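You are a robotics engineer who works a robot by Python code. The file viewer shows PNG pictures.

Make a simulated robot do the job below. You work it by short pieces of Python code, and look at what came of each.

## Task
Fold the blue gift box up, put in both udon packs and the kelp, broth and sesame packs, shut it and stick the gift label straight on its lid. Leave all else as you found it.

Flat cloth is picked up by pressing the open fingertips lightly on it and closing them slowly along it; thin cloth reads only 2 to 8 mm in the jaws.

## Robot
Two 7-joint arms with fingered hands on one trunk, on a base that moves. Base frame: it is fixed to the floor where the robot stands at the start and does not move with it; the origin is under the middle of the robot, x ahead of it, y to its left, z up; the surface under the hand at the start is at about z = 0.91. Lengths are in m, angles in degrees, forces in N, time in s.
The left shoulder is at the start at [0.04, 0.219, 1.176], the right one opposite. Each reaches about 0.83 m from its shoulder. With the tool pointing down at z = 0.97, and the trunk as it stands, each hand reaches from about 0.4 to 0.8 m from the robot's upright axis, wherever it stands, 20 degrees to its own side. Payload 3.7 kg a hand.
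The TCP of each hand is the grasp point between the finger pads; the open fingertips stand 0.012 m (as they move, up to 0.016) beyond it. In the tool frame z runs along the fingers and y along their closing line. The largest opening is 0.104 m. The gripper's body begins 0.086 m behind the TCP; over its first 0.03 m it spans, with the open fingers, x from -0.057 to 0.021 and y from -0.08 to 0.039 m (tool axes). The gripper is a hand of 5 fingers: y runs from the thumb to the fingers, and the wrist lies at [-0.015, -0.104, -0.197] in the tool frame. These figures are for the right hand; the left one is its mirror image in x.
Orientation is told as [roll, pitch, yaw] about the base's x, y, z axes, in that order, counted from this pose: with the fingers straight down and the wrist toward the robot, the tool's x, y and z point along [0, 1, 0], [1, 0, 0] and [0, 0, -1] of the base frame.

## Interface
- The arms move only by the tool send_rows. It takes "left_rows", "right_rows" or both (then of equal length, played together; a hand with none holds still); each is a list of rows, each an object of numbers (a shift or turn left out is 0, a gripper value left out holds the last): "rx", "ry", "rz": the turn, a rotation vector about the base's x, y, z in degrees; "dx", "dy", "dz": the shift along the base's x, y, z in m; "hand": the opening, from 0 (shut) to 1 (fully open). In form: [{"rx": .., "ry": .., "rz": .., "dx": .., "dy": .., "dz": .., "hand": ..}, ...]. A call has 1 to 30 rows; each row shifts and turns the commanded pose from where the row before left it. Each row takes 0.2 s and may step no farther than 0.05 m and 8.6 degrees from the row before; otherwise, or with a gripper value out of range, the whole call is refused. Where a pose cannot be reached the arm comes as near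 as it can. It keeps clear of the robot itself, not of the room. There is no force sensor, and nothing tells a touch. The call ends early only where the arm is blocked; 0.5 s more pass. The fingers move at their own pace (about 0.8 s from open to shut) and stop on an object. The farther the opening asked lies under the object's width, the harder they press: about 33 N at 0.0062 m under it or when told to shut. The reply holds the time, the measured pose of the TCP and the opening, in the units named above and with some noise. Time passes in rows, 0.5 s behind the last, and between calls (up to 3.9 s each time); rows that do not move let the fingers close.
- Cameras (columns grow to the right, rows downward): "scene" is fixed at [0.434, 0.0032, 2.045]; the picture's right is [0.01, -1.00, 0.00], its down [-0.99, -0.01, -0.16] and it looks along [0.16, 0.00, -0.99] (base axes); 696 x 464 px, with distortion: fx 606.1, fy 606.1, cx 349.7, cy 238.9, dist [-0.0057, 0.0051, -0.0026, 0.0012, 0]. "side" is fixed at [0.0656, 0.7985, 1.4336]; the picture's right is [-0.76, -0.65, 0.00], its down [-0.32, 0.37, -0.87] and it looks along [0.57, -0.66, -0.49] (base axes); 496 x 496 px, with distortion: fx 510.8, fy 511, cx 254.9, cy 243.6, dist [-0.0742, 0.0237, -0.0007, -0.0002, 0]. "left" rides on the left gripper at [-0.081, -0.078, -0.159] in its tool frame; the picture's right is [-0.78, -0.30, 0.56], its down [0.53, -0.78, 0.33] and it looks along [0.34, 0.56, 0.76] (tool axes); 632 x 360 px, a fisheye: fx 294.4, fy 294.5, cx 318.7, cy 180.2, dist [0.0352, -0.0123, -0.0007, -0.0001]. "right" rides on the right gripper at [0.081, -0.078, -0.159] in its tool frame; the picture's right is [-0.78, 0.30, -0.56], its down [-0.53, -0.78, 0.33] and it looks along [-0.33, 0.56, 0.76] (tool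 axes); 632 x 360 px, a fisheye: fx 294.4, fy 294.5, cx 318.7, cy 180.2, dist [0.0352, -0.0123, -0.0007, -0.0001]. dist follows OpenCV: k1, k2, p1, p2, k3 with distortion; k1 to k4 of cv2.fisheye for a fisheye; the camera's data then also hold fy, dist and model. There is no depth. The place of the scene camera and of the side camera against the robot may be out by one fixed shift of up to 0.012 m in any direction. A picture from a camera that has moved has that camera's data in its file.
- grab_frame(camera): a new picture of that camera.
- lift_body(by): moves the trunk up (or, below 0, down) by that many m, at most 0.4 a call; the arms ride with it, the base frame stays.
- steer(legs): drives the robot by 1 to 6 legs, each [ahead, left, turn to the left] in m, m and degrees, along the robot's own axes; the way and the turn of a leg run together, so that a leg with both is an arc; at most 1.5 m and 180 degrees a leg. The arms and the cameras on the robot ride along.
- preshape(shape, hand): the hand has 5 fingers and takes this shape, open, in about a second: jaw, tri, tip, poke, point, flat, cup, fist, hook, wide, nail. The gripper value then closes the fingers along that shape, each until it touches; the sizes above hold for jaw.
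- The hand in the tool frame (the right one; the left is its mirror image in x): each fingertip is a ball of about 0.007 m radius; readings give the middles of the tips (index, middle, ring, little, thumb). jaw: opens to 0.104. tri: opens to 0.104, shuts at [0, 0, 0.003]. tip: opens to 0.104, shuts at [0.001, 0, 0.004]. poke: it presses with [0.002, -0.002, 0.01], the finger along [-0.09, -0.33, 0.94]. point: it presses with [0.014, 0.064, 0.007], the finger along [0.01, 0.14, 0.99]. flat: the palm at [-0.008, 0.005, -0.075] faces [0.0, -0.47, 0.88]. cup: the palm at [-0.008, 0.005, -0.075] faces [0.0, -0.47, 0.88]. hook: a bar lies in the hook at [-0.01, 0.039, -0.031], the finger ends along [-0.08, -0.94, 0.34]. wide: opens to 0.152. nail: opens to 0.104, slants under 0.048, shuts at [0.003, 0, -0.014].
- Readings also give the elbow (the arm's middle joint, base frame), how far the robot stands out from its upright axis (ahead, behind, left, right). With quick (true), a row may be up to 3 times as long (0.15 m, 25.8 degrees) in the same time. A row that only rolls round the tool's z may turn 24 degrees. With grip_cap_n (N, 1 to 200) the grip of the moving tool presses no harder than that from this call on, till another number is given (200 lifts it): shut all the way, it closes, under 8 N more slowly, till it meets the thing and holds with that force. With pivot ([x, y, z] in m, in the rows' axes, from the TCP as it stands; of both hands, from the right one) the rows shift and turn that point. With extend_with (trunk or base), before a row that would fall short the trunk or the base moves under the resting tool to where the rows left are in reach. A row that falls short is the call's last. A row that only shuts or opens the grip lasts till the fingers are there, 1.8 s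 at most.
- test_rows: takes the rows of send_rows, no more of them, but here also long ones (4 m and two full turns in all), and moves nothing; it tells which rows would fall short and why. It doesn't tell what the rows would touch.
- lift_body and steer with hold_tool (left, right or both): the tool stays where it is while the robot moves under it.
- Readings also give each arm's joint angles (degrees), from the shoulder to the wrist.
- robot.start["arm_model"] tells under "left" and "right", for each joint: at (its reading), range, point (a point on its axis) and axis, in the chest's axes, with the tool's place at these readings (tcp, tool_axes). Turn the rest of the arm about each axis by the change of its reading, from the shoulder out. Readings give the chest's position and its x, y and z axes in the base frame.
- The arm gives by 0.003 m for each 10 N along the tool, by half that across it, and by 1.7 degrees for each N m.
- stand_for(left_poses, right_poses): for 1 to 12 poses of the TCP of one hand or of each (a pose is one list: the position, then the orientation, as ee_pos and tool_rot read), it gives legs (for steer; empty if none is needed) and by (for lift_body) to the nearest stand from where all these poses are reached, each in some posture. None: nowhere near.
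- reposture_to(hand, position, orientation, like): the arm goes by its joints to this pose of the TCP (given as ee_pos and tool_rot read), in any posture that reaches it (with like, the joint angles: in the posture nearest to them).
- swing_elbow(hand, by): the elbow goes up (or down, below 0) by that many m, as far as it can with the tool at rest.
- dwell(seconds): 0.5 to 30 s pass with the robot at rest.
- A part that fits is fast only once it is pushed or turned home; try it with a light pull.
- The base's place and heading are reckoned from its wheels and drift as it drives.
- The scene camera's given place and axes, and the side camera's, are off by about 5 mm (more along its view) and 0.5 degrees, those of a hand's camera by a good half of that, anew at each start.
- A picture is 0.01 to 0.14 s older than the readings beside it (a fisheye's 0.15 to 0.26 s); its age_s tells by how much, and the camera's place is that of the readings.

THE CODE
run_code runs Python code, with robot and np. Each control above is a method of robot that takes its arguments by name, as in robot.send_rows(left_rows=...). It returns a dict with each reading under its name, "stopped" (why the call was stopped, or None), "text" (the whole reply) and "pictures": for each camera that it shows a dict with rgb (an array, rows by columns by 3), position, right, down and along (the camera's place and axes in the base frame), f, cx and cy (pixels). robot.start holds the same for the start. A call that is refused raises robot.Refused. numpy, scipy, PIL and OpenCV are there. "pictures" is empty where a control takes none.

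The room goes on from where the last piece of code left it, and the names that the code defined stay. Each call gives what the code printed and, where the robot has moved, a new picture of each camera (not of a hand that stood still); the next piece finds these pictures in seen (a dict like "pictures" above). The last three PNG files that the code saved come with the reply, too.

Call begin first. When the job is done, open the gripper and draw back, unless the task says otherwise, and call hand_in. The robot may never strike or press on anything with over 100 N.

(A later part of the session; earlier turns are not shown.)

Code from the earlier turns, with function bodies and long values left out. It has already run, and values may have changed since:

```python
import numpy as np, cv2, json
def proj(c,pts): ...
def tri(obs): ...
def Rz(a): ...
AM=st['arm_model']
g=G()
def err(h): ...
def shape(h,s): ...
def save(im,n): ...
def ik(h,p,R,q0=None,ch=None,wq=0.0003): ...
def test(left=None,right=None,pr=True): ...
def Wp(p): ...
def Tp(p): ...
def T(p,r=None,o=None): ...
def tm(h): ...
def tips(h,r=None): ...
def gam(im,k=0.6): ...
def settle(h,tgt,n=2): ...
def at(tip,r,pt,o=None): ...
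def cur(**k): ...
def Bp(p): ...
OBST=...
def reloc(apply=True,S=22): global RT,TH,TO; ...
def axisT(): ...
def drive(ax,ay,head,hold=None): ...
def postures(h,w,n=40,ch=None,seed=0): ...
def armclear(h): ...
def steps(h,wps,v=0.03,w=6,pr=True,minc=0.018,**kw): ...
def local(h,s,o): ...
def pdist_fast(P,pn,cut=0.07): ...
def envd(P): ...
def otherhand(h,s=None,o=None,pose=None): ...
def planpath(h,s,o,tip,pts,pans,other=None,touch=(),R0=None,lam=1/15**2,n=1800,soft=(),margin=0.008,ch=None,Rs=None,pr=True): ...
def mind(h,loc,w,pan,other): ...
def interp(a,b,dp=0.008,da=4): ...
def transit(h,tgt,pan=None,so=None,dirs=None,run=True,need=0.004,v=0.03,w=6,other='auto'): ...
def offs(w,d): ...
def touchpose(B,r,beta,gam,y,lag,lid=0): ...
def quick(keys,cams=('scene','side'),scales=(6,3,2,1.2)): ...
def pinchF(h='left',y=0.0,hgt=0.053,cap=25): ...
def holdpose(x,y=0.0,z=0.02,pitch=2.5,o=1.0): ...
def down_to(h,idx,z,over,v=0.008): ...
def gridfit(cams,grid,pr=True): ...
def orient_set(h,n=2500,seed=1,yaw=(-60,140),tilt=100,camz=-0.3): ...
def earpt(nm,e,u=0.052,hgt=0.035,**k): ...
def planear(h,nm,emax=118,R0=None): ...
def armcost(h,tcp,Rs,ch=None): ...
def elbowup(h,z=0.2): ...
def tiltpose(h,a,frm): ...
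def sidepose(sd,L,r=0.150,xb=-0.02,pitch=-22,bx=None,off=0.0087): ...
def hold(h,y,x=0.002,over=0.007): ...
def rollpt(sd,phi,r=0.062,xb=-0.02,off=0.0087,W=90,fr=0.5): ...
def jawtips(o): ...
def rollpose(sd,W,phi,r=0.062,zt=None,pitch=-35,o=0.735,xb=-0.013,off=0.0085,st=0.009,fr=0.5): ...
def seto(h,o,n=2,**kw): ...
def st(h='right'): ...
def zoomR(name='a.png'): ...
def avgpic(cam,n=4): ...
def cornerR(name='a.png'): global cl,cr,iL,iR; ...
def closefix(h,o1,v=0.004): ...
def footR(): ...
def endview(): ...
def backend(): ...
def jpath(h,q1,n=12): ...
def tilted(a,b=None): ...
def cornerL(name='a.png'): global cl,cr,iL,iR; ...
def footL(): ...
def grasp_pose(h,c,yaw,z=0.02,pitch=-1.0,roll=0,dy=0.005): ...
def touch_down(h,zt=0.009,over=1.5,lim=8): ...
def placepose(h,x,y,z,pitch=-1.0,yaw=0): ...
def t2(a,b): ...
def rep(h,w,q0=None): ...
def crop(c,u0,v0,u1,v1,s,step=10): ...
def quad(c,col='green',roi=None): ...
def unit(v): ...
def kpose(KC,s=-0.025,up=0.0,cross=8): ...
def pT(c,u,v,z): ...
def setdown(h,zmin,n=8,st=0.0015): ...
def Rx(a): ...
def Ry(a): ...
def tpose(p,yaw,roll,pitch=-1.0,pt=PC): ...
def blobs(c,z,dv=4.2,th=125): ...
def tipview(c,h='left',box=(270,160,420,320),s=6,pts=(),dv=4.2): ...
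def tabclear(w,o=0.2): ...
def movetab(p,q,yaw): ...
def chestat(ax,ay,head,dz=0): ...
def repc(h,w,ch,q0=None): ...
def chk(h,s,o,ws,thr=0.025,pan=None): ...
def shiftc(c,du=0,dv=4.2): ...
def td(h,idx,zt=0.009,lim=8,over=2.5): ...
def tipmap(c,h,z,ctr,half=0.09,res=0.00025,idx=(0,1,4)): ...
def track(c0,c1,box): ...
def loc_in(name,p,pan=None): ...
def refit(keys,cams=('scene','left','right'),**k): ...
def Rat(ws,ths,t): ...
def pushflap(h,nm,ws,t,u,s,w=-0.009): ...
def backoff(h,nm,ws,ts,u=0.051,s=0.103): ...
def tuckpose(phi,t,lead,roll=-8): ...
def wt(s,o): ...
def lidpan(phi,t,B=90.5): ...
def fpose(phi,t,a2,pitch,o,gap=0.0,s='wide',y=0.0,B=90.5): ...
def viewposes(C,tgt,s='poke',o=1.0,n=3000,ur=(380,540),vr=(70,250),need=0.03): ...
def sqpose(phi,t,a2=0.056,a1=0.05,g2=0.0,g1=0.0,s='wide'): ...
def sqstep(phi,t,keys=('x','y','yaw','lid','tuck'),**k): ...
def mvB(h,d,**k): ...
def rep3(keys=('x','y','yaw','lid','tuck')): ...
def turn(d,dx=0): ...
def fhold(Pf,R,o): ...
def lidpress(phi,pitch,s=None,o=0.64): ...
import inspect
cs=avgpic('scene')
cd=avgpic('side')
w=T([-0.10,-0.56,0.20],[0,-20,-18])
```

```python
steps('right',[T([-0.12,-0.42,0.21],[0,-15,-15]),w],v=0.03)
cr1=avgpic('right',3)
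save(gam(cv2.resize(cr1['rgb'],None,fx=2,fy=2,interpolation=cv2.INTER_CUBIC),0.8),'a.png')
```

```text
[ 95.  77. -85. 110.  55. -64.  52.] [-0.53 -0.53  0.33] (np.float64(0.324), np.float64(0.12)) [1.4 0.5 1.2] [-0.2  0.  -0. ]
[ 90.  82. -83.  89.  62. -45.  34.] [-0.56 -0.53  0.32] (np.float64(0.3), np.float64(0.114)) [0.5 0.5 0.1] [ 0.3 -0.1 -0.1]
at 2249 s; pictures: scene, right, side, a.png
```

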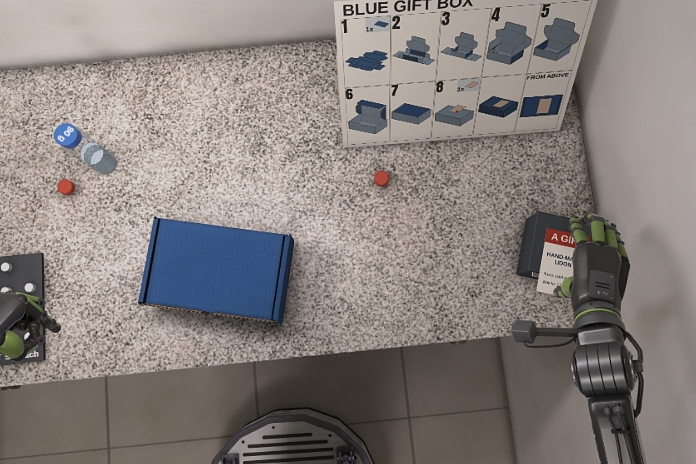

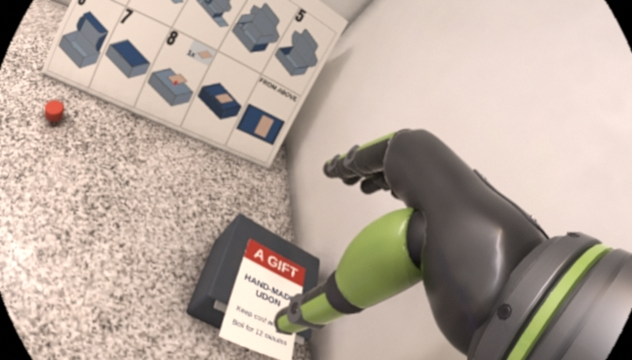

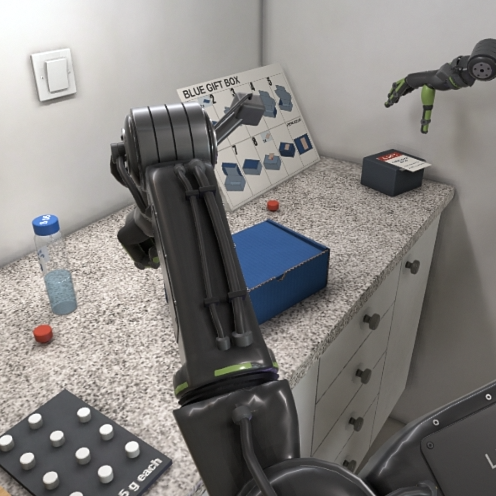

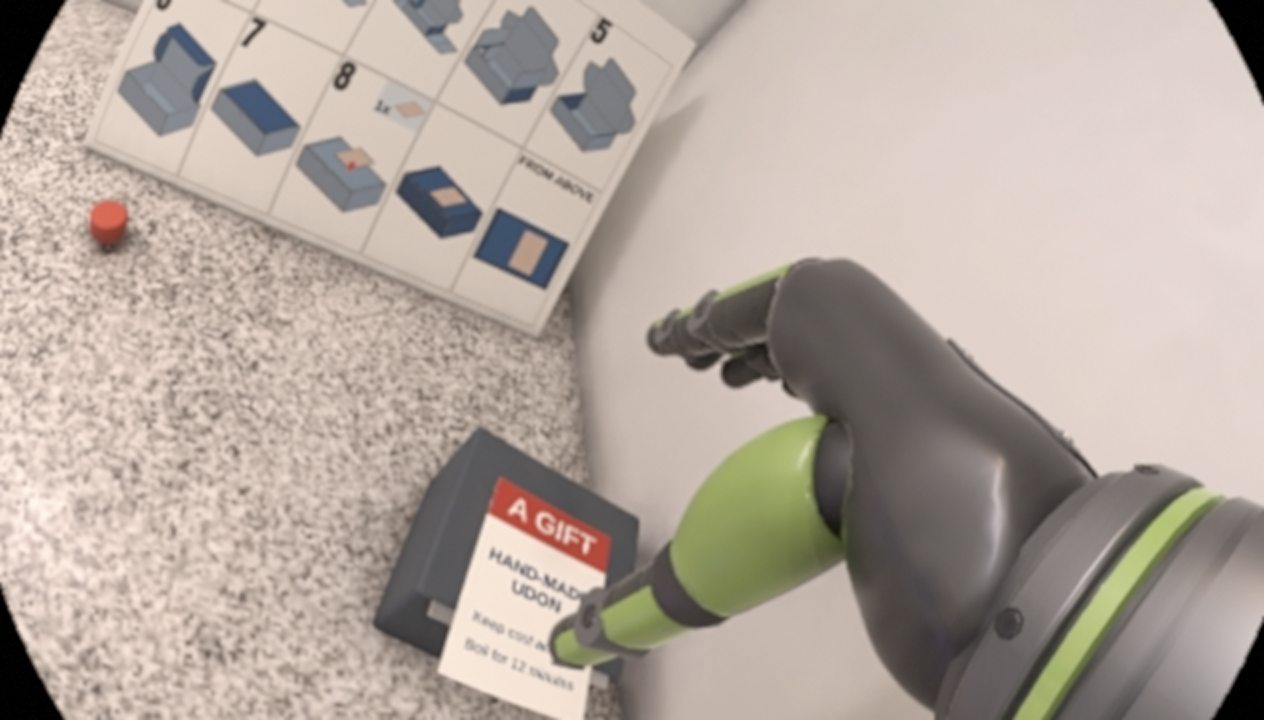

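```python
cs=avgpic('scene',6)
def rect(c,q,W=482,H=308,m=60):
    Hm=cv2.getPerspectiveTransform(np.float32([[m,m],[m+W,m],[m+W,m+H],[m,m+H]]),np.float32(q))
    return cv2.warpPerspective(np.ascontiguousarray(c['rgb']),Hm,(W+2*m,H+2*m),flags=cv2.WARP_INVERSE_MAP|cv2.INTER_CUBIC)
def edges(p,thr):
    s=np.sign(p-thr);i=np.where(s[1:]!=s[:-1])[0];return (i+(thr-p[i])/(p[i+1]-p[i])).round(1)
ims=[]
for c,q in((cs,[(523.6,96.8),(562.3,93.8),(556.9,113.3),(519,116.3)]),(cr1,[(249,104),(284,123),(271.5,144.5),(236.5,125.5)])):
    im=rect(c,q);ims.append(gam(im,.7));R_=im[...,0].astype(float)
    for rows in (slice(140,200),slice(230,290)):
        p=R_[rows].mean(0);print('h',edges(p,(p.min()+np.percentile(p,80))/2))
    p=R_[:,310:370].mean(1);print('v',edges(p,(p.min()+np.percentile(p,80))/2))
    p=R_[:,120:200].mean(1);print('v box',edges(p,(p.min()+np.percentile(p,90))/2))
save(np.hstack(ims),'a.png')
save(crop(cr1,170,190,340,360,5),'b.png')
```

```text
h [  2.   60.  268.8 418.4 545.6]
h [ 62.5 267.9 418.2 547.2]
v [ 61.1 112.3 335.1 378.1]
v box [ 63.8 380.5]
h [ 57.  267.4 419.8 539.9]
h [ 62.5 272.3 424.4 544.3]
v [ 46.7  89.9 336.8 377.6]
v box [ 50.6 392.4]
at 2254 s; pictures: a.png, b.png
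```

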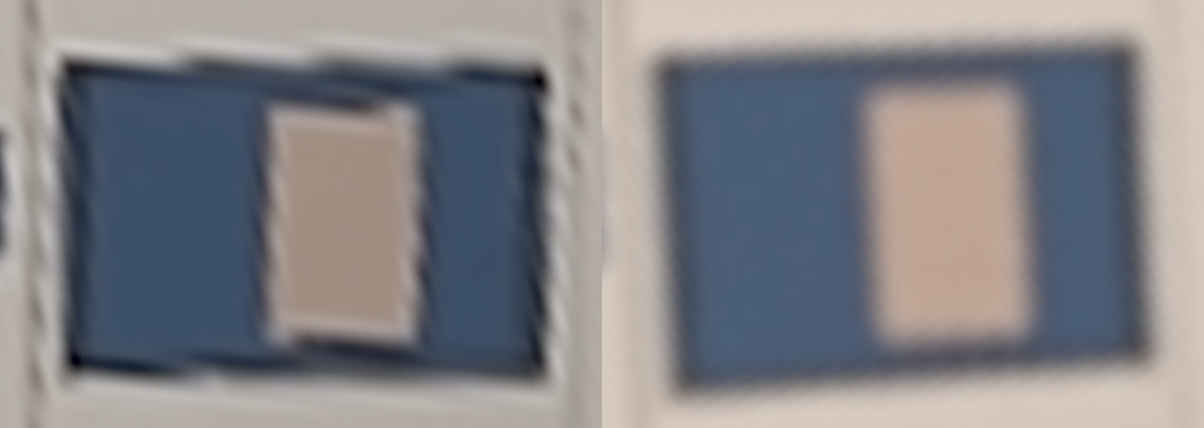

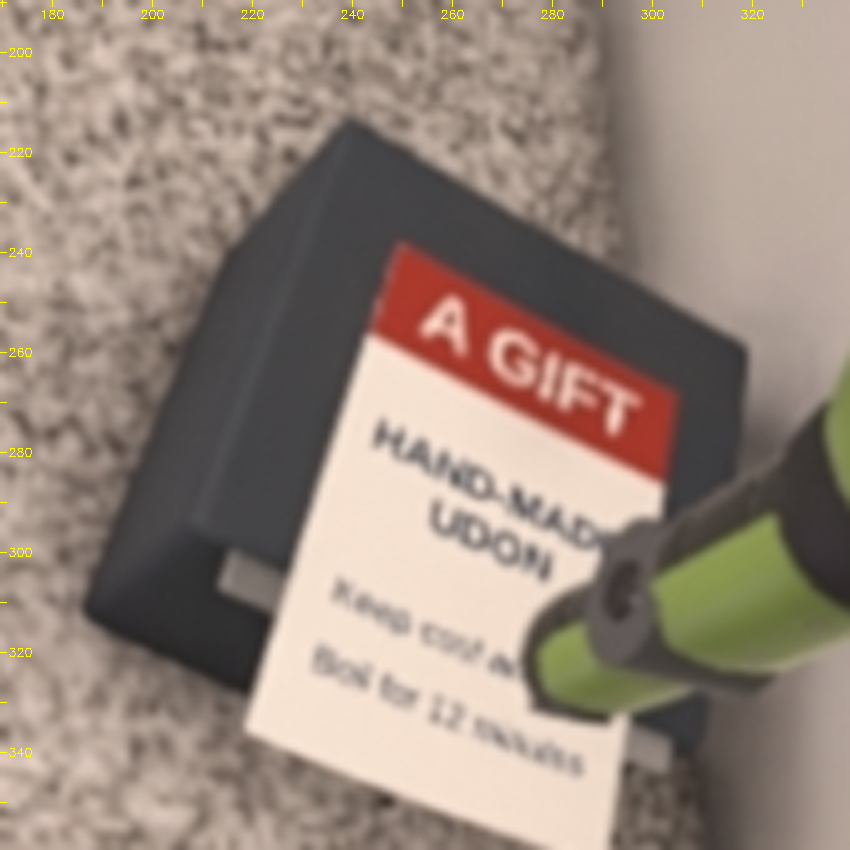

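```python
cs0=seen['scene'] if False else None
for nm,o in [('FL',[(cs,545.5,227.3),(cd,375.5,157.5),(cr1,249,237.3)]),('FR',[(cs,589.2,236),(cr1,305.3,268.3)]),('NL',[(cs,535.8,290),(cd,412.5,171.3),(cr1,218.3,335.5)]),
             ('blkFL',[(cs,537.5,210.8),(cr1,239.5,212.8),(cd,363,157.5)]),('blkFR',[(cs,602.5,224.3),(cr1,319.3,259),(cd,392,148.3)]),('blkNL',[(cs,527.5,269.5),(cr1,208.3,294),(cd,396,169)]),('blkNLbot',[(cs,515.8,273.5),(cr1,185.5,311),(cd,392.5,196)]),
             ('barNL',[(cs,531.2,275.8),(cr1,212.8,306.5)]),('barNR',[(cs,587.5,287.8),(cr1,303,344)])]:
    p,e=tri(o);print(nm,Tp(p).round(4),e)
for z in (0.075,0.078,0.081):
    print(z,[pT(cr1,*uv,z)[:2].round(4) for uv in [(249,237.3),(305.3,268.3),(218.3,335.5)]])
print(robot.start.keys())
```

```text
FL [-0.0349 -0.5733  0.0762] [0.0008, 0.0005, 0.001]
FR [-0.0593 -0.6464  0.0769] [0.0004, 0.0004]
NL [-0.1431 -0.5394  0.0744] [0.0003, 0.0008, 0.0006]
blkFL [-0.0037 -0.5645  0.0724] [0.0001, 0.0005, 0.0005]
blkFR [-0.0405 -0.6747  0.0731] [0.0003, 0.0004, 0.0002]
blkNL [-0.1056 -0.5301  0.0748] [0.0004, 0.0005, 0.0002]
blkNLbot [-0.1051 -0.5292  0.0037] [0.0005, 0.0014, 0.0017]
barNL [-0.1178 -0.5332  0.0793] [0.0003, 0.0003]
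barNR [-0.1488 -0.6273  0.0783] [0.0, 0.0]
0.075 [array([-0.0338, -0.575 ]), array([-0.0585, -0.6483]), array([-0.1426, -0.5392])]
0.078 [array([-0.0358, -0.5734]), array([-0.0602, -0.6458]), array([-0.1433, -0.538 ])]
0.081 [array([-0.0377, -0.5718]), array([-0.0618, -0.6433]), array([-0.1439, -0.5368])]
dict_keys(['stopped', 'text', 't', 'left_ee_pos', 'left_tool_rot', 'left_gripper_width', 'left_shape', 'left_fingertips', 'left_joint angles', 'left_elbow', 'right_ee_pos', 'right_tool_rot', 'right_gripper_width', 'right_shape', 'right_fingertips', 'right_joint angles', 'right_elbow', 'trunk travel left (down, up)', 'robot x, y, heading', 'stands out', 'chest position', 'chest axes', 'pictures', 'arm_model'])
at 2254 s; pictures: none, as the robot has not moved
```

```python
print(AM['right']['range'])
LY=-18.3;LU=Rz(LY)@np.array([1,0,0.]);LV=Rz(LY)@np.array([0,1,0.])
LN=np.array([-0.1547,-0.5752,0.0755])
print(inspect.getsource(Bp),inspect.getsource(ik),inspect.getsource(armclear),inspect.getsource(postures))
print(g.last['trunk travel left (down, up)'],g.last['stands out'],axisT())
def gpose(pitch,dep=0.011,back=0,up=0): return at([0,0,0.003],[0,pitch,LY],LN+LU*(dep-back)+[0,0,up])
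for (ax,ay,hd,dz) in [(-0.643,0.004,-2.3,0),(-0.643,0.004,-2.3,-0.15),(-0.70,-0.1,-2.3,0),(-0.70,-0.1,-2.3,-0.15),(-0.75,-0.15,-2.3,0),(-0.75,-0.15,-2.3,-0.15)]:
    ch=chestat(ax,ay,hd,dz);print(ax,ay,hd,dz)
    for p in(-90,-75):
        print('  grasp',p,repc('right',gpose(p),ch))
    for p in(-75,-60):
        print('  box',p,repc('right',at([0,0,.003],[0,p,-13.3],Bp([-0.043,-0.021,0.12])),ch))
```

```text
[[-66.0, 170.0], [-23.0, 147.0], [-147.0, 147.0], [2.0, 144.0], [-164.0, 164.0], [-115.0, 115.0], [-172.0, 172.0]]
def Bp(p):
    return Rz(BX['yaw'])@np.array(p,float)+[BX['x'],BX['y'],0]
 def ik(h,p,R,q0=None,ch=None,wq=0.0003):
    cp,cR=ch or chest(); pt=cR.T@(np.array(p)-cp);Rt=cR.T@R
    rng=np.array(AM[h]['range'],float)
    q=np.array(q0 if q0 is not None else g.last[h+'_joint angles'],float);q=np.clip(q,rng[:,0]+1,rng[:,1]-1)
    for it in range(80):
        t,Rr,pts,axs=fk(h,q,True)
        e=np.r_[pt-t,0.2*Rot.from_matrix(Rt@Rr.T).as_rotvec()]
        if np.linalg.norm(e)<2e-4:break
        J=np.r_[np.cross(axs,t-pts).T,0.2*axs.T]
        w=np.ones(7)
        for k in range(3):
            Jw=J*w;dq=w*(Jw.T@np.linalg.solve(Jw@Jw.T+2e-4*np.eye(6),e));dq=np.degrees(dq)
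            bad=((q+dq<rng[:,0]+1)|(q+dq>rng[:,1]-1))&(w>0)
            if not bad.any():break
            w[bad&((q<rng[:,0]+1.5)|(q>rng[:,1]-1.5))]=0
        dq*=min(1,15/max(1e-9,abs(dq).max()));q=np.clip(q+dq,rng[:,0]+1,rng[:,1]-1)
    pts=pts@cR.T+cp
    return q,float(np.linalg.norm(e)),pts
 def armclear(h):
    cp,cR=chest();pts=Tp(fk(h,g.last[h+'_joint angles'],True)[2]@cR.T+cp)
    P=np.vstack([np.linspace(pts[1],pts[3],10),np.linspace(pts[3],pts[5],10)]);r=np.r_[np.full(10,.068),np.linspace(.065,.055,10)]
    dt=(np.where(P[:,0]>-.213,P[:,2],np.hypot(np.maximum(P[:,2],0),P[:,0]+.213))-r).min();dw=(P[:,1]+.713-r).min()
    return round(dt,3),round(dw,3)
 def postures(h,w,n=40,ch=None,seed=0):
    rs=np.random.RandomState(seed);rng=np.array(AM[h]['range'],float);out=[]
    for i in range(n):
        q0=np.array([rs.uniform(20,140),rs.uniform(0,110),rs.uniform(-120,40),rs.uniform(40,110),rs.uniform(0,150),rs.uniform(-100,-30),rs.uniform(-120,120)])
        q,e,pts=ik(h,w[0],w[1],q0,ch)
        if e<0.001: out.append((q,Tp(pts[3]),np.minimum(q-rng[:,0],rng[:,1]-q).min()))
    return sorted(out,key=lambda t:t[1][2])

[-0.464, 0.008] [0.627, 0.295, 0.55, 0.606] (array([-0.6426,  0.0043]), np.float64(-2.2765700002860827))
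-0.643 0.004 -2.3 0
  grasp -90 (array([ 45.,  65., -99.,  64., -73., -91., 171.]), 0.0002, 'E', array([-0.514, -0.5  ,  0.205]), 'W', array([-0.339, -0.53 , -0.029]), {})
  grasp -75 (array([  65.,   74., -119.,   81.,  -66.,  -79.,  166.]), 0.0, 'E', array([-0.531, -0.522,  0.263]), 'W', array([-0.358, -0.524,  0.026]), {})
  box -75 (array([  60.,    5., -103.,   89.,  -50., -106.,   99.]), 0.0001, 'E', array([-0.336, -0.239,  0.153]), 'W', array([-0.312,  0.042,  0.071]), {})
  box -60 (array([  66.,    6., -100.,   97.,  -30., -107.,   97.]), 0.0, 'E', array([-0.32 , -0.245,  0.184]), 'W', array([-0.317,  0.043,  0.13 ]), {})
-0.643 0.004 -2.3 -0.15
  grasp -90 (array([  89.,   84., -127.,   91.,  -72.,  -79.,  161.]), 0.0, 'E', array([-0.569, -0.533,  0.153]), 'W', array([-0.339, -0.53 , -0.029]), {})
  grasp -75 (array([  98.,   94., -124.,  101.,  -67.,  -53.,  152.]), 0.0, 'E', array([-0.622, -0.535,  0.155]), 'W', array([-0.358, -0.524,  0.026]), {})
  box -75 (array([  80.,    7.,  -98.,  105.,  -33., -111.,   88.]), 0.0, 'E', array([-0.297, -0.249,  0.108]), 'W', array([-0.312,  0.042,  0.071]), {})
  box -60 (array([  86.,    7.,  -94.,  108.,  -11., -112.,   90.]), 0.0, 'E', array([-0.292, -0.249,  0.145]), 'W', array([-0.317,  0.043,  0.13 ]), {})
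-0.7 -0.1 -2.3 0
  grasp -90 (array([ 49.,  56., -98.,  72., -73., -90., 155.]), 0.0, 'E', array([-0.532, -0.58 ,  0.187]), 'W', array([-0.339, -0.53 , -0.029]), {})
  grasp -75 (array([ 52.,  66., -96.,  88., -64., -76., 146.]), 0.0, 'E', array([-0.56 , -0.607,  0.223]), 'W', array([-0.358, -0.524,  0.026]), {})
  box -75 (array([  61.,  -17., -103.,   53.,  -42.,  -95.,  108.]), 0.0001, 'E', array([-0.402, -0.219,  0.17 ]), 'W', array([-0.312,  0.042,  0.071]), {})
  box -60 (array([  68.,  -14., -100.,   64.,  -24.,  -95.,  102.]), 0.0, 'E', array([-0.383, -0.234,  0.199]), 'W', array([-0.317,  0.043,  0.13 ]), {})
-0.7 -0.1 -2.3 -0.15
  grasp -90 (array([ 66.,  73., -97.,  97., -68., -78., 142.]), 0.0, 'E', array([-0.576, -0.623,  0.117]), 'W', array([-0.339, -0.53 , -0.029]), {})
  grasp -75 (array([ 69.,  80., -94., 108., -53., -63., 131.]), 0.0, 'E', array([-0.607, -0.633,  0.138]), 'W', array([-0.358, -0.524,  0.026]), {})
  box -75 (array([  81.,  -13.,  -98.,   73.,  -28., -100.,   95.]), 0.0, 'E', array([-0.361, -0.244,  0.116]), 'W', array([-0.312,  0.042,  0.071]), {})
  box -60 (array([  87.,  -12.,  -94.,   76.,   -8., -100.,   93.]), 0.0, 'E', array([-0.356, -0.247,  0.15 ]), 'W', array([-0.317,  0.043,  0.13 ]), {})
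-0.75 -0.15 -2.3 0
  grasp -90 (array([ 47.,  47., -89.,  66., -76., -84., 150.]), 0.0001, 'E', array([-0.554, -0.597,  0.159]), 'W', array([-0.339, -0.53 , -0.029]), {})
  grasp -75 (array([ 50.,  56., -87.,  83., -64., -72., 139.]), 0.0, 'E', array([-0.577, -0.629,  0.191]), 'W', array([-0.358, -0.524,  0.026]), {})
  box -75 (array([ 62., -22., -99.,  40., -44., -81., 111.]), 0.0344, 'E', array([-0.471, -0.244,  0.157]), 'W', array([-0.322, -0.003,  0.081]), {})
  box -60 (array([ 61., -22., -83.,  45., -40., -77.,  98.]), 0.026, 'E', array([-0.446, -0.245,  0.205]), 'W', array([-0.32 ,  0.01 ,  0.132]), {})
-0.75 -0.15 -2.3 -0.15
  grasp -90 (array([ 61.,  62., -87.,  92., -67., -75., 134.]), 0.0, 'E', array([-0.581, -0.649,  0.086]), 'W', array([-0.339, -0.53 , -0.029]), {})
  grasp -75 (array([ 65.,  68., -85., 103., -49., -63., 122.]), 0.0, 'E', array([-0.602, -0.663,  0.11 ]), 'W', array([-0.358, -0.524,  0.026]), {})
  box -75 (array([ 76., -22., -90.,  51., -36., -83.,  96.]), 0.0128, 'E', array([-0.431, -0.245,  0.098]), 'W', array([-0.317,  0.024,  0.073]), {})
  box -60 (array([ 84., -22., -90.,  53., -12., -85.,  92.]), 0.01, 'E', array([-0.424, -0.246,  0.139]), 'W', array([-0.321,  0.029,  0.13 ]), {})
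at 2254 s; pictures: none, as the robot has not moved
```

```python
shape('right','tri')
for o in (0.0,0.3):
    r=seto('right',o,4,grip_cap_n=12);print(o,r['right_gripper_width'],np.array(r['right_fingertips']))
OB0=OBST['stand']
wps=[T([-0.16,-0.55,0.19],[0,-40,LY]),T([-0.19,-0.555,0.15],[0,-60,LY]),gpose(-80,back=0.05,up=0.03),gpose(-80,back=0.045)]
chk('right','tri',0.3,wps,pan=cur())
print(test(right=wps+[gpose(-80)]))
```

```text
0.0 0.0 [[ 0.0096  0.0016  0.0044]
 [-0.0091  0.0022  0.0031]
 [-0.0237 -0.007  -0.0619]
 [-0.0361 -0.0077 -0.068 ]
 [ 0.0004 -0.0038  0.0018]]
0.3 0.0314 [[ 0.0089  0.0218  0.0044]
 [-0.0095  0.0232  0.0037]
 [-0.0254 -0.0072 -0.0559]
 [-0.0364 -0.009  -0.0624]
 [-0.0002 -0.0226  0.0028]]
Traceback (most recent call last):
  File "code20", line 21, in cur
    a=dict(ANG);a.update(k);return panels(BX,**a)
                                   ~~~~~~^^^^^^^^
  File "code37", line 54, in panels
    bx=bx or BX;b0=dict(x=0,y=0,z=0,yaw=0);out=_pan0(b0,**a)
                                               ~~~~~^^^^^^^^
  File "code15", line 12, in panels
    F=child(M,(-.077,0),180,A['F']);out['F']=(F,rect(.076,.1185))
                                                ~~~~^^^^^^^^^^^^
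  File "code273", line 4, in rect
    Hm=cv2.getPerspectiveTransform(np.float32([[m,m],[m+W,m],[m+W,m+H],[m,m+H]]),np.float32(q))
cv2.error: OpenCV(4.12.0) :-1: error: (-5:Bad argument) in function 'getPerspectiveTransform'
> Overload resolution failed:
>  - dst is not a numpy array, neither a scalar
>  - Expected Ptr<cv::UMat> for argument 'dst'
at 2263 s; pictures: scene, right, side
```

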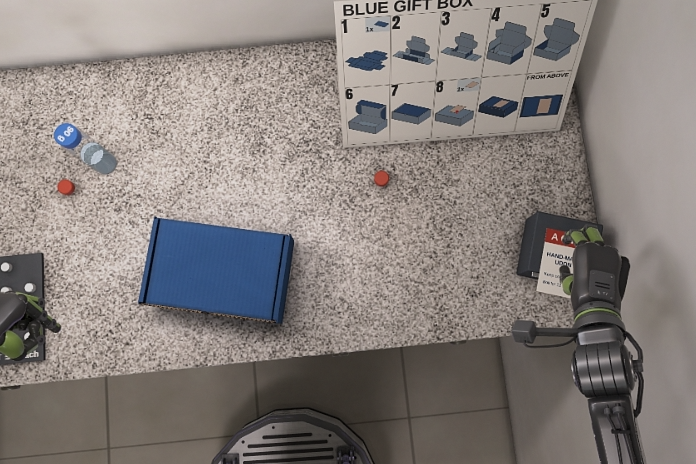

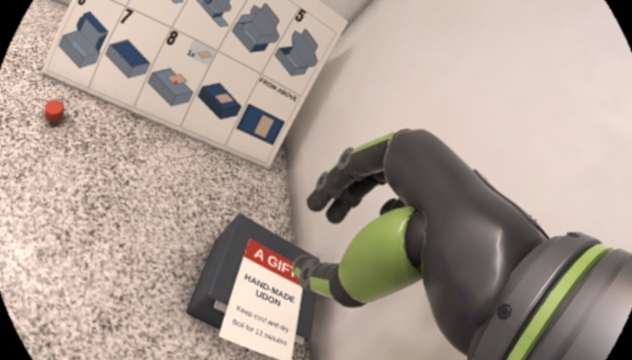

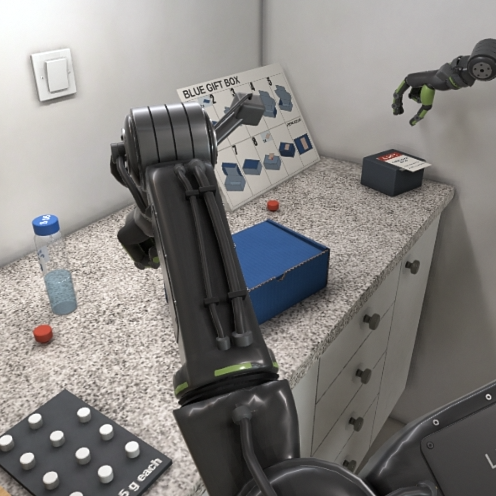

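```python
import linecache,re
rectH=rect
src=''.join(linecache.getlines('code15'))
m=re.search(r'^(def rect\(.*?)(?=^\S)',src+'\nX',re.S|re.M) or re.search(r'^(rect\s*=.*?)$',src,re.M)
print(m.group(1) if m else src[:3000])
for k in range(1,275):
    s=''.join(linecache.getlines('code%d'%k))
    for nm in('def rect(','def edges(','rect=','edges='):
        if re.search(r'(^|\n)'+re.escape(nm),s): print(k,nm)
```

```text
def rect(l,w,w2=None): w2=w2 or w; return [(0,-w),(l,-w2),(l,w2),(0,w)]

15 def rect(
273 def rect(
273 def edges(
at 2263 s; pictures: none, as the robot has not moved
```

```python
def rect(l,w,w2=None): w2=w2 or w; return [(0,-w),(l,-w2),(l,w2),(0,w)]
print(list(cur().keys()))
wps=[T([-0.16,-0.55,0.19],[0,-40,LY]),T([-0.19,-0.555,0.15],[0,-60,LY]),gpose(-80,back=0.05,up=0.03),gpose(-80,back=0.045)]
chk('right','tri',0.3,wps,pan=cur())
print(test(right=wps+[gpose(-80)],pr=False))
```

```text
['base', 'F', 'B', 'FL', 'FR', 'BL', 'BR', 'L', 'Ls', 'Li', 'R', 'Rs', 'Ri', 'lid', 'tuck', 'DL', 'DR']
(array([ 87.,  99., -95., 111.,  10., -29.,  83.]), 0.0001, 'E', array([-0.65 , -0.532,  0.316]), 'W', array([-0.361, -0.499,  0.274]), {})
(array([ 100.,  101., -130.,  111.,  -60.,  -44.,  142.]), 0.0001, 'E', array([-0.664, -0.529,  0.295]), 'W', array([-0.407, -0.499,  0.158]), {})
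(array([  85.,   78., -146.,   92.,  -66.,  -92.,  164.]), 0.0, 'E', array([-0.544, -0.527,  0.293]), 'W', array([-0.401, -0.51 ,  0.037]), {})
(array([  78.,   71., -146.,   85.,  -61.,  -97.,  168.]), 0.0, 'E', array([-0.512, -0.517,  0.277]), 'W', array([-0.396, -0.511,  0.007]), {})
{}
every row is in reach
right fingertips at the last pose, as now bent (base frame): [[0.489, -0.33, 1.008], [0.486, -0.348, 1.008], [0.42, -0.35, 0.989], [0.411, -0.359, 0.988], [0.479, -0.337, 0.963]]
every row is in reach
right fingertips at the last pose, as now bent (base frame): [[0.533, -0.339, 1.008], [0.53, -0.357, 1.008], [0.464, -0.359, 0.989], [0.455, -0.369, 0.988], [0.523, -0.346, 0.963]]
at 2263 s; pictures: scene, side
```

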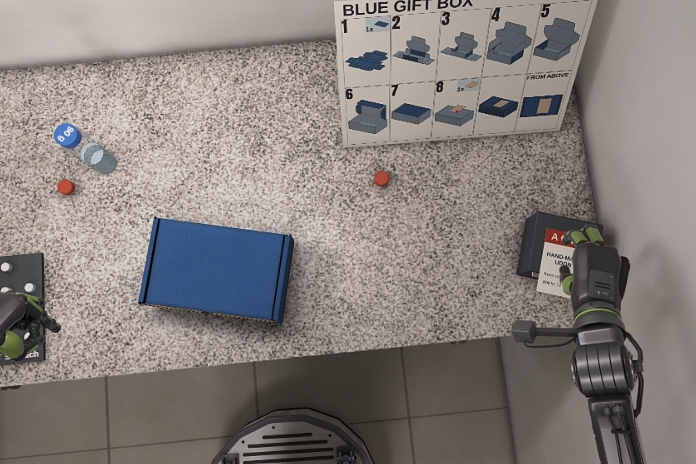

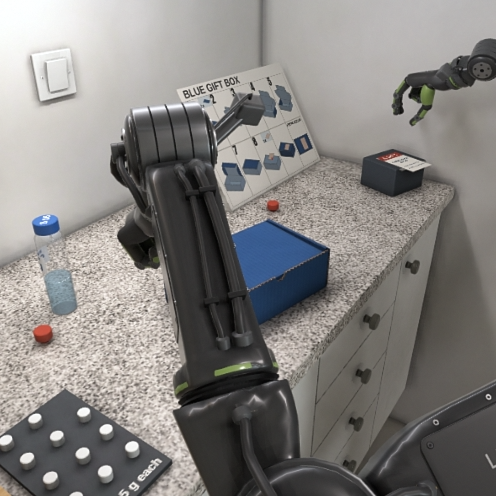

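```python
steps('right',[T([-0.13,-0.555,0.195],[0,-30,LY])]+wps[:1]+[T([-0.175,-0.553,0.17],[0,-50,LY])]+wps[1:2]+[T([-0.195,-0.558,0.13],[0,-70,LY])]+wps[2:],v=0.02,w=4)
settle('right',wps[-1]);print(tm('right'),tips('right'))
c=avgpic('right',3);cs=avgpic('scene',3);cd=avgpic('side',3)
def labpts(N=LN,u=LU,v=LV,L=0.114,W=0.038): return np.array([N+v*W,N+v*W+u*L,N-v*W+u*L,N-v*W])
def ovl(c,P,s=2,box=None,col=(0,255,255)):
    if box is None: box=(0,0,c['rgb'].shape[1],c['rgb'].shape[0])
    im=crop(c,*box,s,step=20 if s<4 else 10)
    for Q in P:
        Q=np.array(Q);D=np.vstack([np.linspace(a,b,10) for a,b in zip(Q,np.roll(Q,-1,0))])
        uv=(proj(c,np.array([Wp(p) for p in D]))-box[:2]+.5)*s-.5
        cv2.polylines(im,[np.round(np.clip(uv,-3000,5000)*8).astype(np.int32)],True,col,1,cv2.LINE_AA,3)
    return im
save(ovl(c,[labpts()]),'a.png');save(np.hstack([ovl(cs,[labpts()],5,(500,200,640,340)),ovl(cd,[labpts()],5,(350,110,490,250))]),'b.png')
```

```text
[ 85.  91. -85. 102.  43. -35.  53.] [-0.61 -0.53  0.32] (np.float64(0.278), np.float64(0.109)) [0.1 0.  1. ] [-0.1  0.1  0.1]
[ 84.  99. -91. 112.  12. -29.  82.] [-0.65 -0.53  0.32] (np.float64(0.259), np.float64(0.113)) [ 0.8 -0.2 -0.3] [ 0.4  0.3 -0.1]
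[  91.  102. -109.  113.  -30.  -32.  118.] [-0.67 -0.53  0.3 ] (np.float64(0.225), np.float64(0.115)) [-0.1 -0.6  0.1] [-0.  -0.  -0.3]
[  92.  101. -122.  111.  -58.  -45.  141.] [-0.67 -0.53  0.3 ] (np.float64(0.197), np.float64(0.115)) [-0.7 -0.6  0. ] [-0.  -0.  -0.3]
[  89.   93. -132.  104.  -69.  -65.  154.] [-0.63 -0.53  0.3 ] (np.float64(0.166), np.float64(0.111)) [-0.3 -0.3  0.6] [ 0.2  0.1 -0.2]
[  80.   81. -137.   93.  -69.  -88.  162.] [-0.56 -0.53  0.28] (np.float64(0.138), np.float64(0.114)) [1.1 0.2 0.1] [-0.  0.  0.]
[  71.   75. -133.   86.  -66.  -93.  166.] [-0.54 -0.52  0.27] (np.float64(0.131), np.float64(0.122)) [-0.   0.5  0.1] [0. 0. 0.]
(array([-0.1899, -0.5622,  0.0767]), array([ -0.5   , -80.    , -17.8766])) [[-0.1794 -0.5563  0.0974]
 [-0.1856 -0.5737  0.0989]
 [-0.2513 -0.5686  0.0794]
 [-0.2612 -0.5769  0.0787]
 [-0.1911 -0.5621  0.054 ]]
at 2271 s; pictures: scene, right, side, a.png, b.png
```

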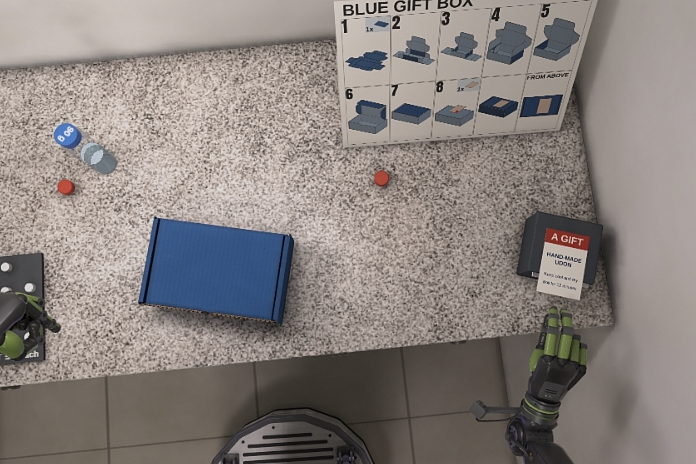

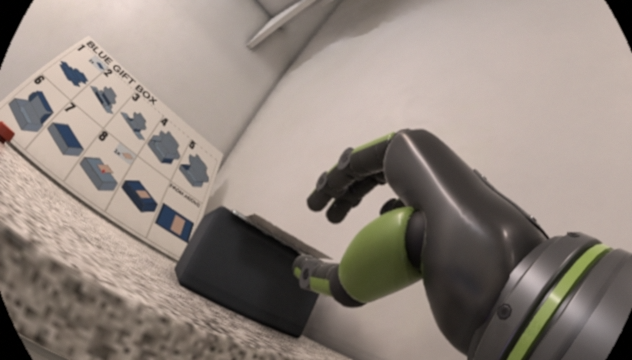

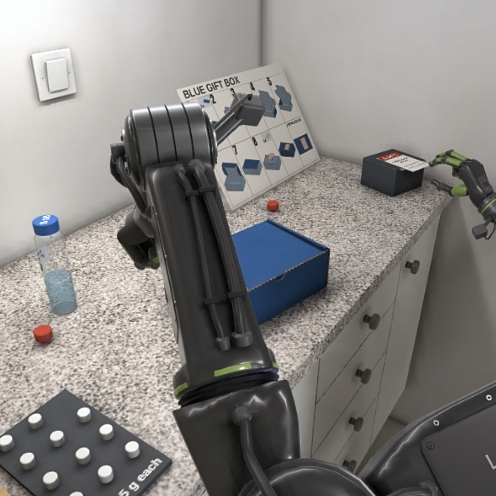

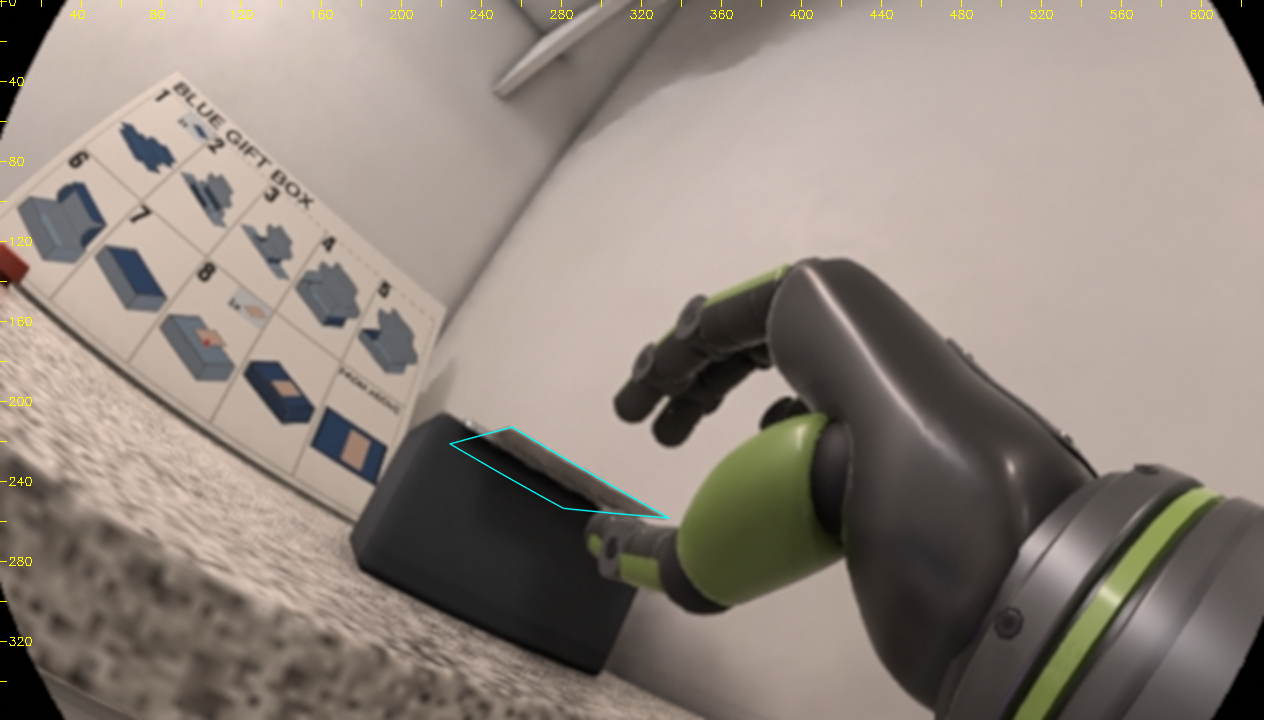

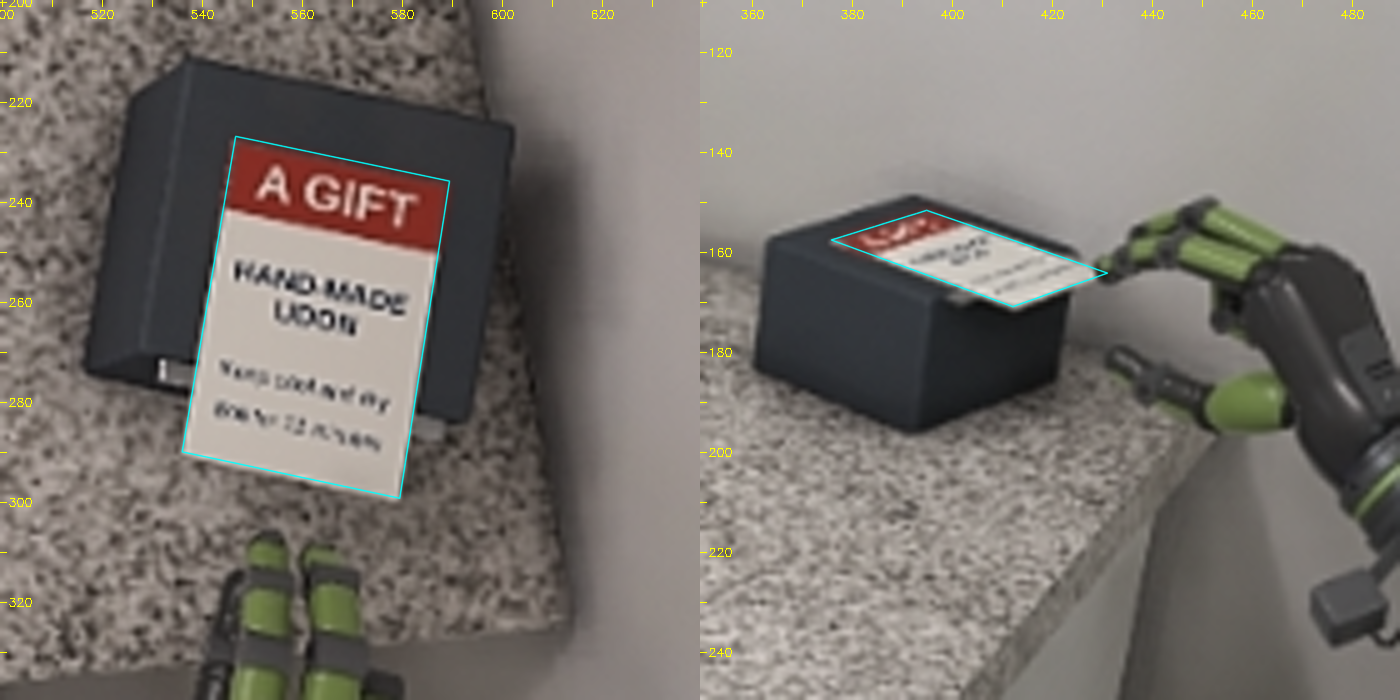

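```python
w1=gpose(-87,dep=0.012,back=0.03);w2=gpose(-87,dep=0.012)
OBST.pop('stand');chk('right','tri',0.3,[w1,w2],pan=None,thr=0.035);OBST['stand']=OB0
steps('right',[w1,gpose(-87,dep=0.012,back=0.012),w2],v=0.008,w=3)
settle('right',w2);print(tm('right'),tips('right'),(tips('right')-LN)@np.array([LU,LV,[0,0,1]]).T)
c=avgpic('right',2);cs=avgpic('scene',2);cd=avgpic('side',2)
save(ovl(c,[labpts()],4,(200,130,460,330)),'a.png');save(np.hstack([ovl(cs,[labpts()],5,(500,200,640,340)),ovl(cd,[labpts()],5,(350,110,490,250))]),'b.png')
```

```text
(array([  60.,   68., -124.,   74.,  -65.,  -98.,  170.]), 0.0001, 'E', array([-0.511, -0.509,  0.24 ]), 'W', array([-0.372, -0.519, -0.018]), {})
(array([  53.,   66., -111.,   68.,  -68.,  -91.,  171.]), 0.0002, 'E', array([-0.507, -0.503,  0.223]), 'W', array([-0.343, -0.529, -0.018]), {})
{'table': (29, 'th1:29', array([-0.17, -0.57,  0.08]))}
every row is in reach
right fingertips at the last pose, as now bent (base frame): [[0.532, -0.339, 1.007], [0.528, -0.356, 1.008], [0.465, -0.36, 0.982], [0.457, -0.369, 0.98], [0.527, -0.347, 0.962]
[  56.   70. -118.   76.  -68.  -96.  169.] [-0.52 -0.51  0.24] (np.float64(0.105), np.float64(0.133)) [1.  1.3 0.8] [0.3 0.2 0.3]
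[  57.   68. -117.   72.  -67.  -94.  170.] [-0.51 -0.51  0.23] (np.float64(0.088), np.float64(0.134)) [-0.2  0.5  0.8] [0.4 0.3 0.4]
[  57.   66. -116.   69.  -67.  -92.  171.] [-0.51 -0.51  0.23] (np.float64(0.077), np.float64(0.129)) [ 1.2 -0.2 -0.6] [0.3 0.1 0.3]
(array([-0.1463, -0.5789,  0.0762]), array([ -3.1   , -86.7   , -15.4766])) [[-0.1381 -0.5722  0.0977]
 [-0.1445 -0.5894  0.0992]
 [-0.2077 -0.5851  0.0723]
 [-0.2174 -0.5934  0.0709]
 [-0.145  -0.5796  0.0535]] [[ 0.0148  0.0081  0.0222]
 [ 0.0141 -0.0103  0.0237]
 [-0.0472 -0.026  -0.0032]
 [-0.0539 -0.037  -0.0046]
 [ 0.0106 -0.0011 -0.022 ]]
at 2275 s; pictures: scene, right, side, a.png, b.png
```

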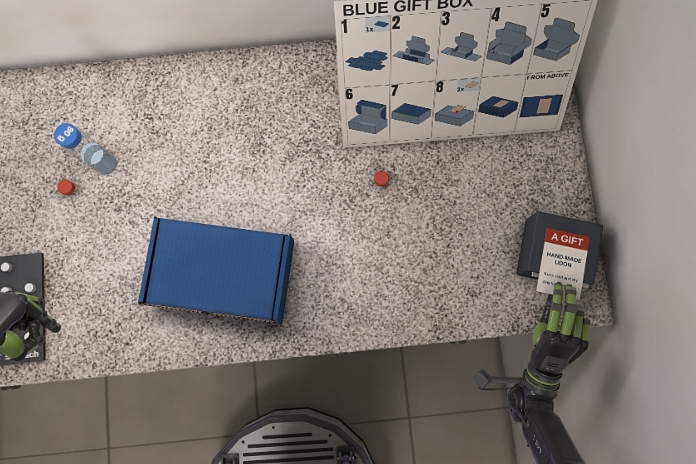

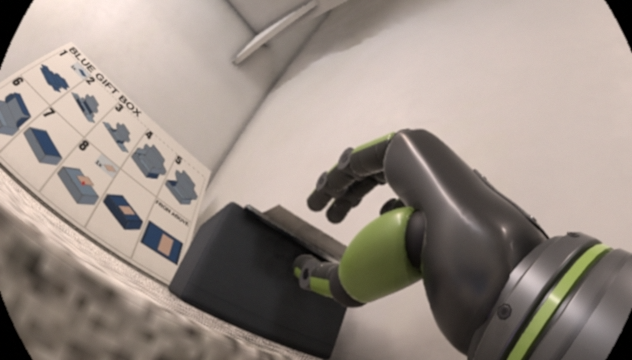

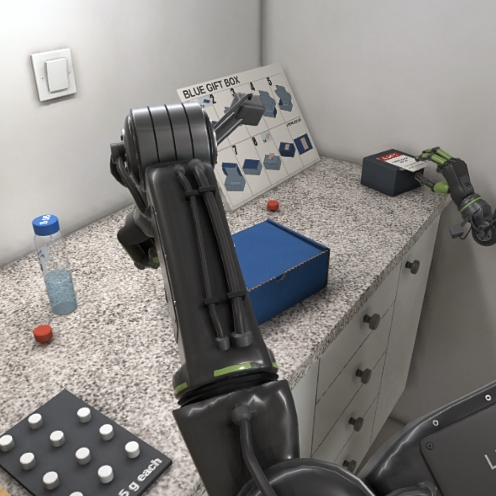

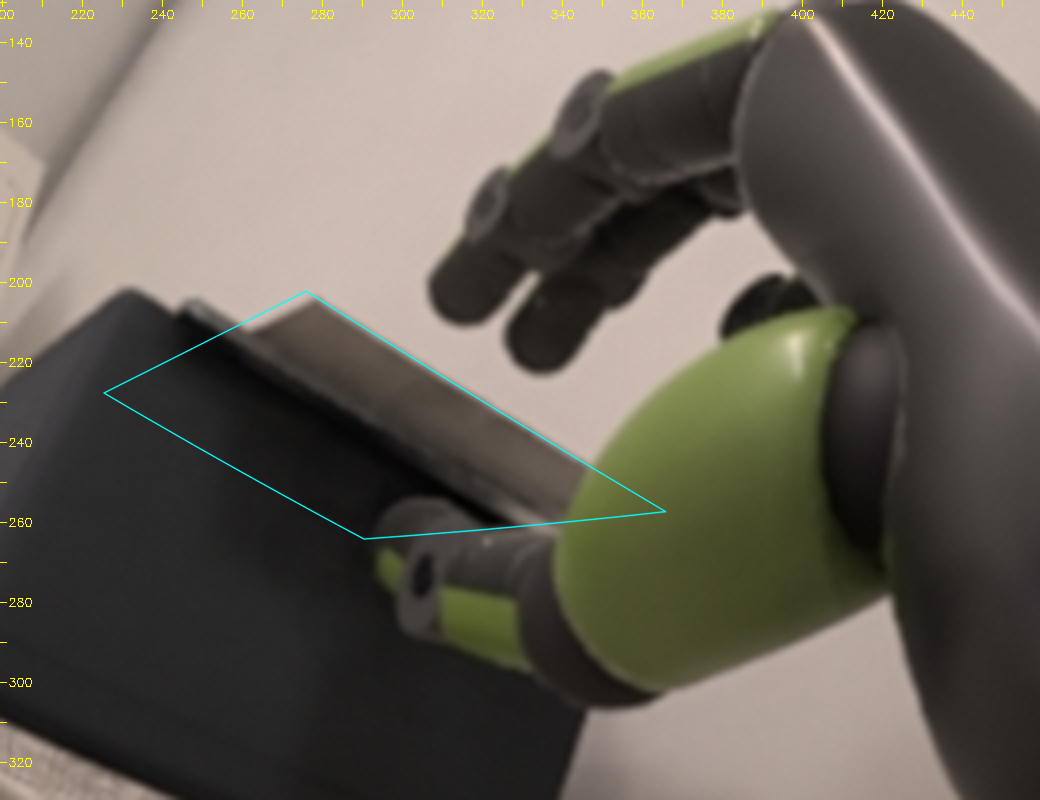

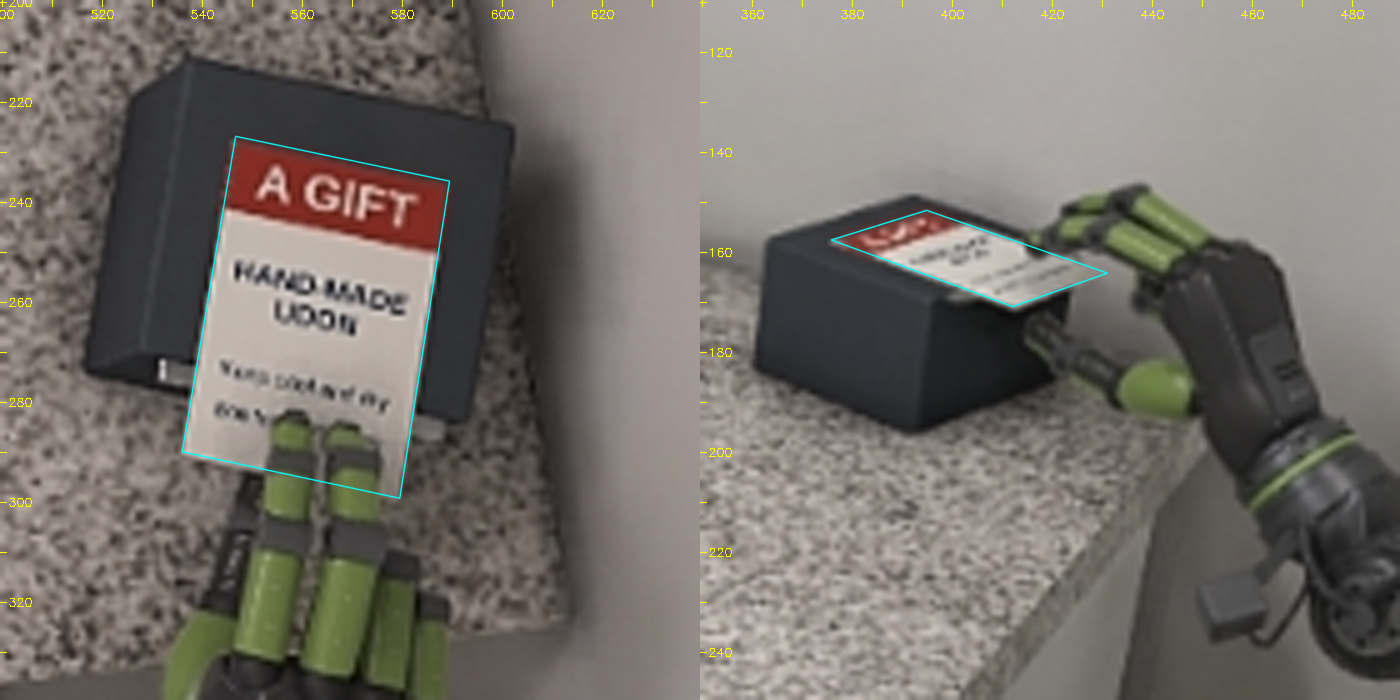

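```python
r=seto('right',0.08,3,grip_cap_n=7)
print((tips('right')-LN)@np.array([LU,LV,[0,0,1]]).T)
r=seto('right',0.0,6,grip_cap_n=7)
print(r['right_gripper_width'],np.array(r['right_fingertips']),(tips('right')-LN)@np.array([LU,LV,[0,0,1]]).T,err('right'))
def look(box=(200,130,460,330),P=None,sb=(500,200,640,340),db=(350,110,490,250),n=2):
    global c,cs,cd
    c=avgpic('right',n);cs=avgpic('scene',n);cd=avgpic('side',n);P=P or []
    save(gam(ovl(c,P,4,box),.75),'a.png');save(np.hstack([ovl(cs,P,5,sb),ovl(cd,P,5,db)]),'b.png')
look(P=[labpts()])
```

```text
[[ 0.014   0.0072  0.0115]
 [ 0.0143 -0.0097  0.0112]
 [-0.0461 -0.0253 -0.0027]
 [-0.0519 -0.0365 -0.0038]
 [ 0.011  -0.0011 -0.0126]]
0.0002 [[ 0.0084  0.0039  0.0045]
 [-0.009   0.005   0.0033]
 [-0.0247 -0.0054 -0.0639]
 [-0.0372 -0.0058 -0.0691]
 [-0.0004 -0.0066  0.0028]] [[ 0.0127  0.0064  0.0054]
 [ 0.0115 -0.011   0.0066]
 [-0.0563 -0.0263  0.0002]
 [-0.0616 -0.0388  0.0002]
 [ 0.0103 -0.0024 -0.005 ]] (array([ 0.548 , -0.6741,  1.629 ]), array([ 0.1284,  0.2663, -0.1326]))
at 2278 s; pictures: scene, right, side, a.png, b.png
```

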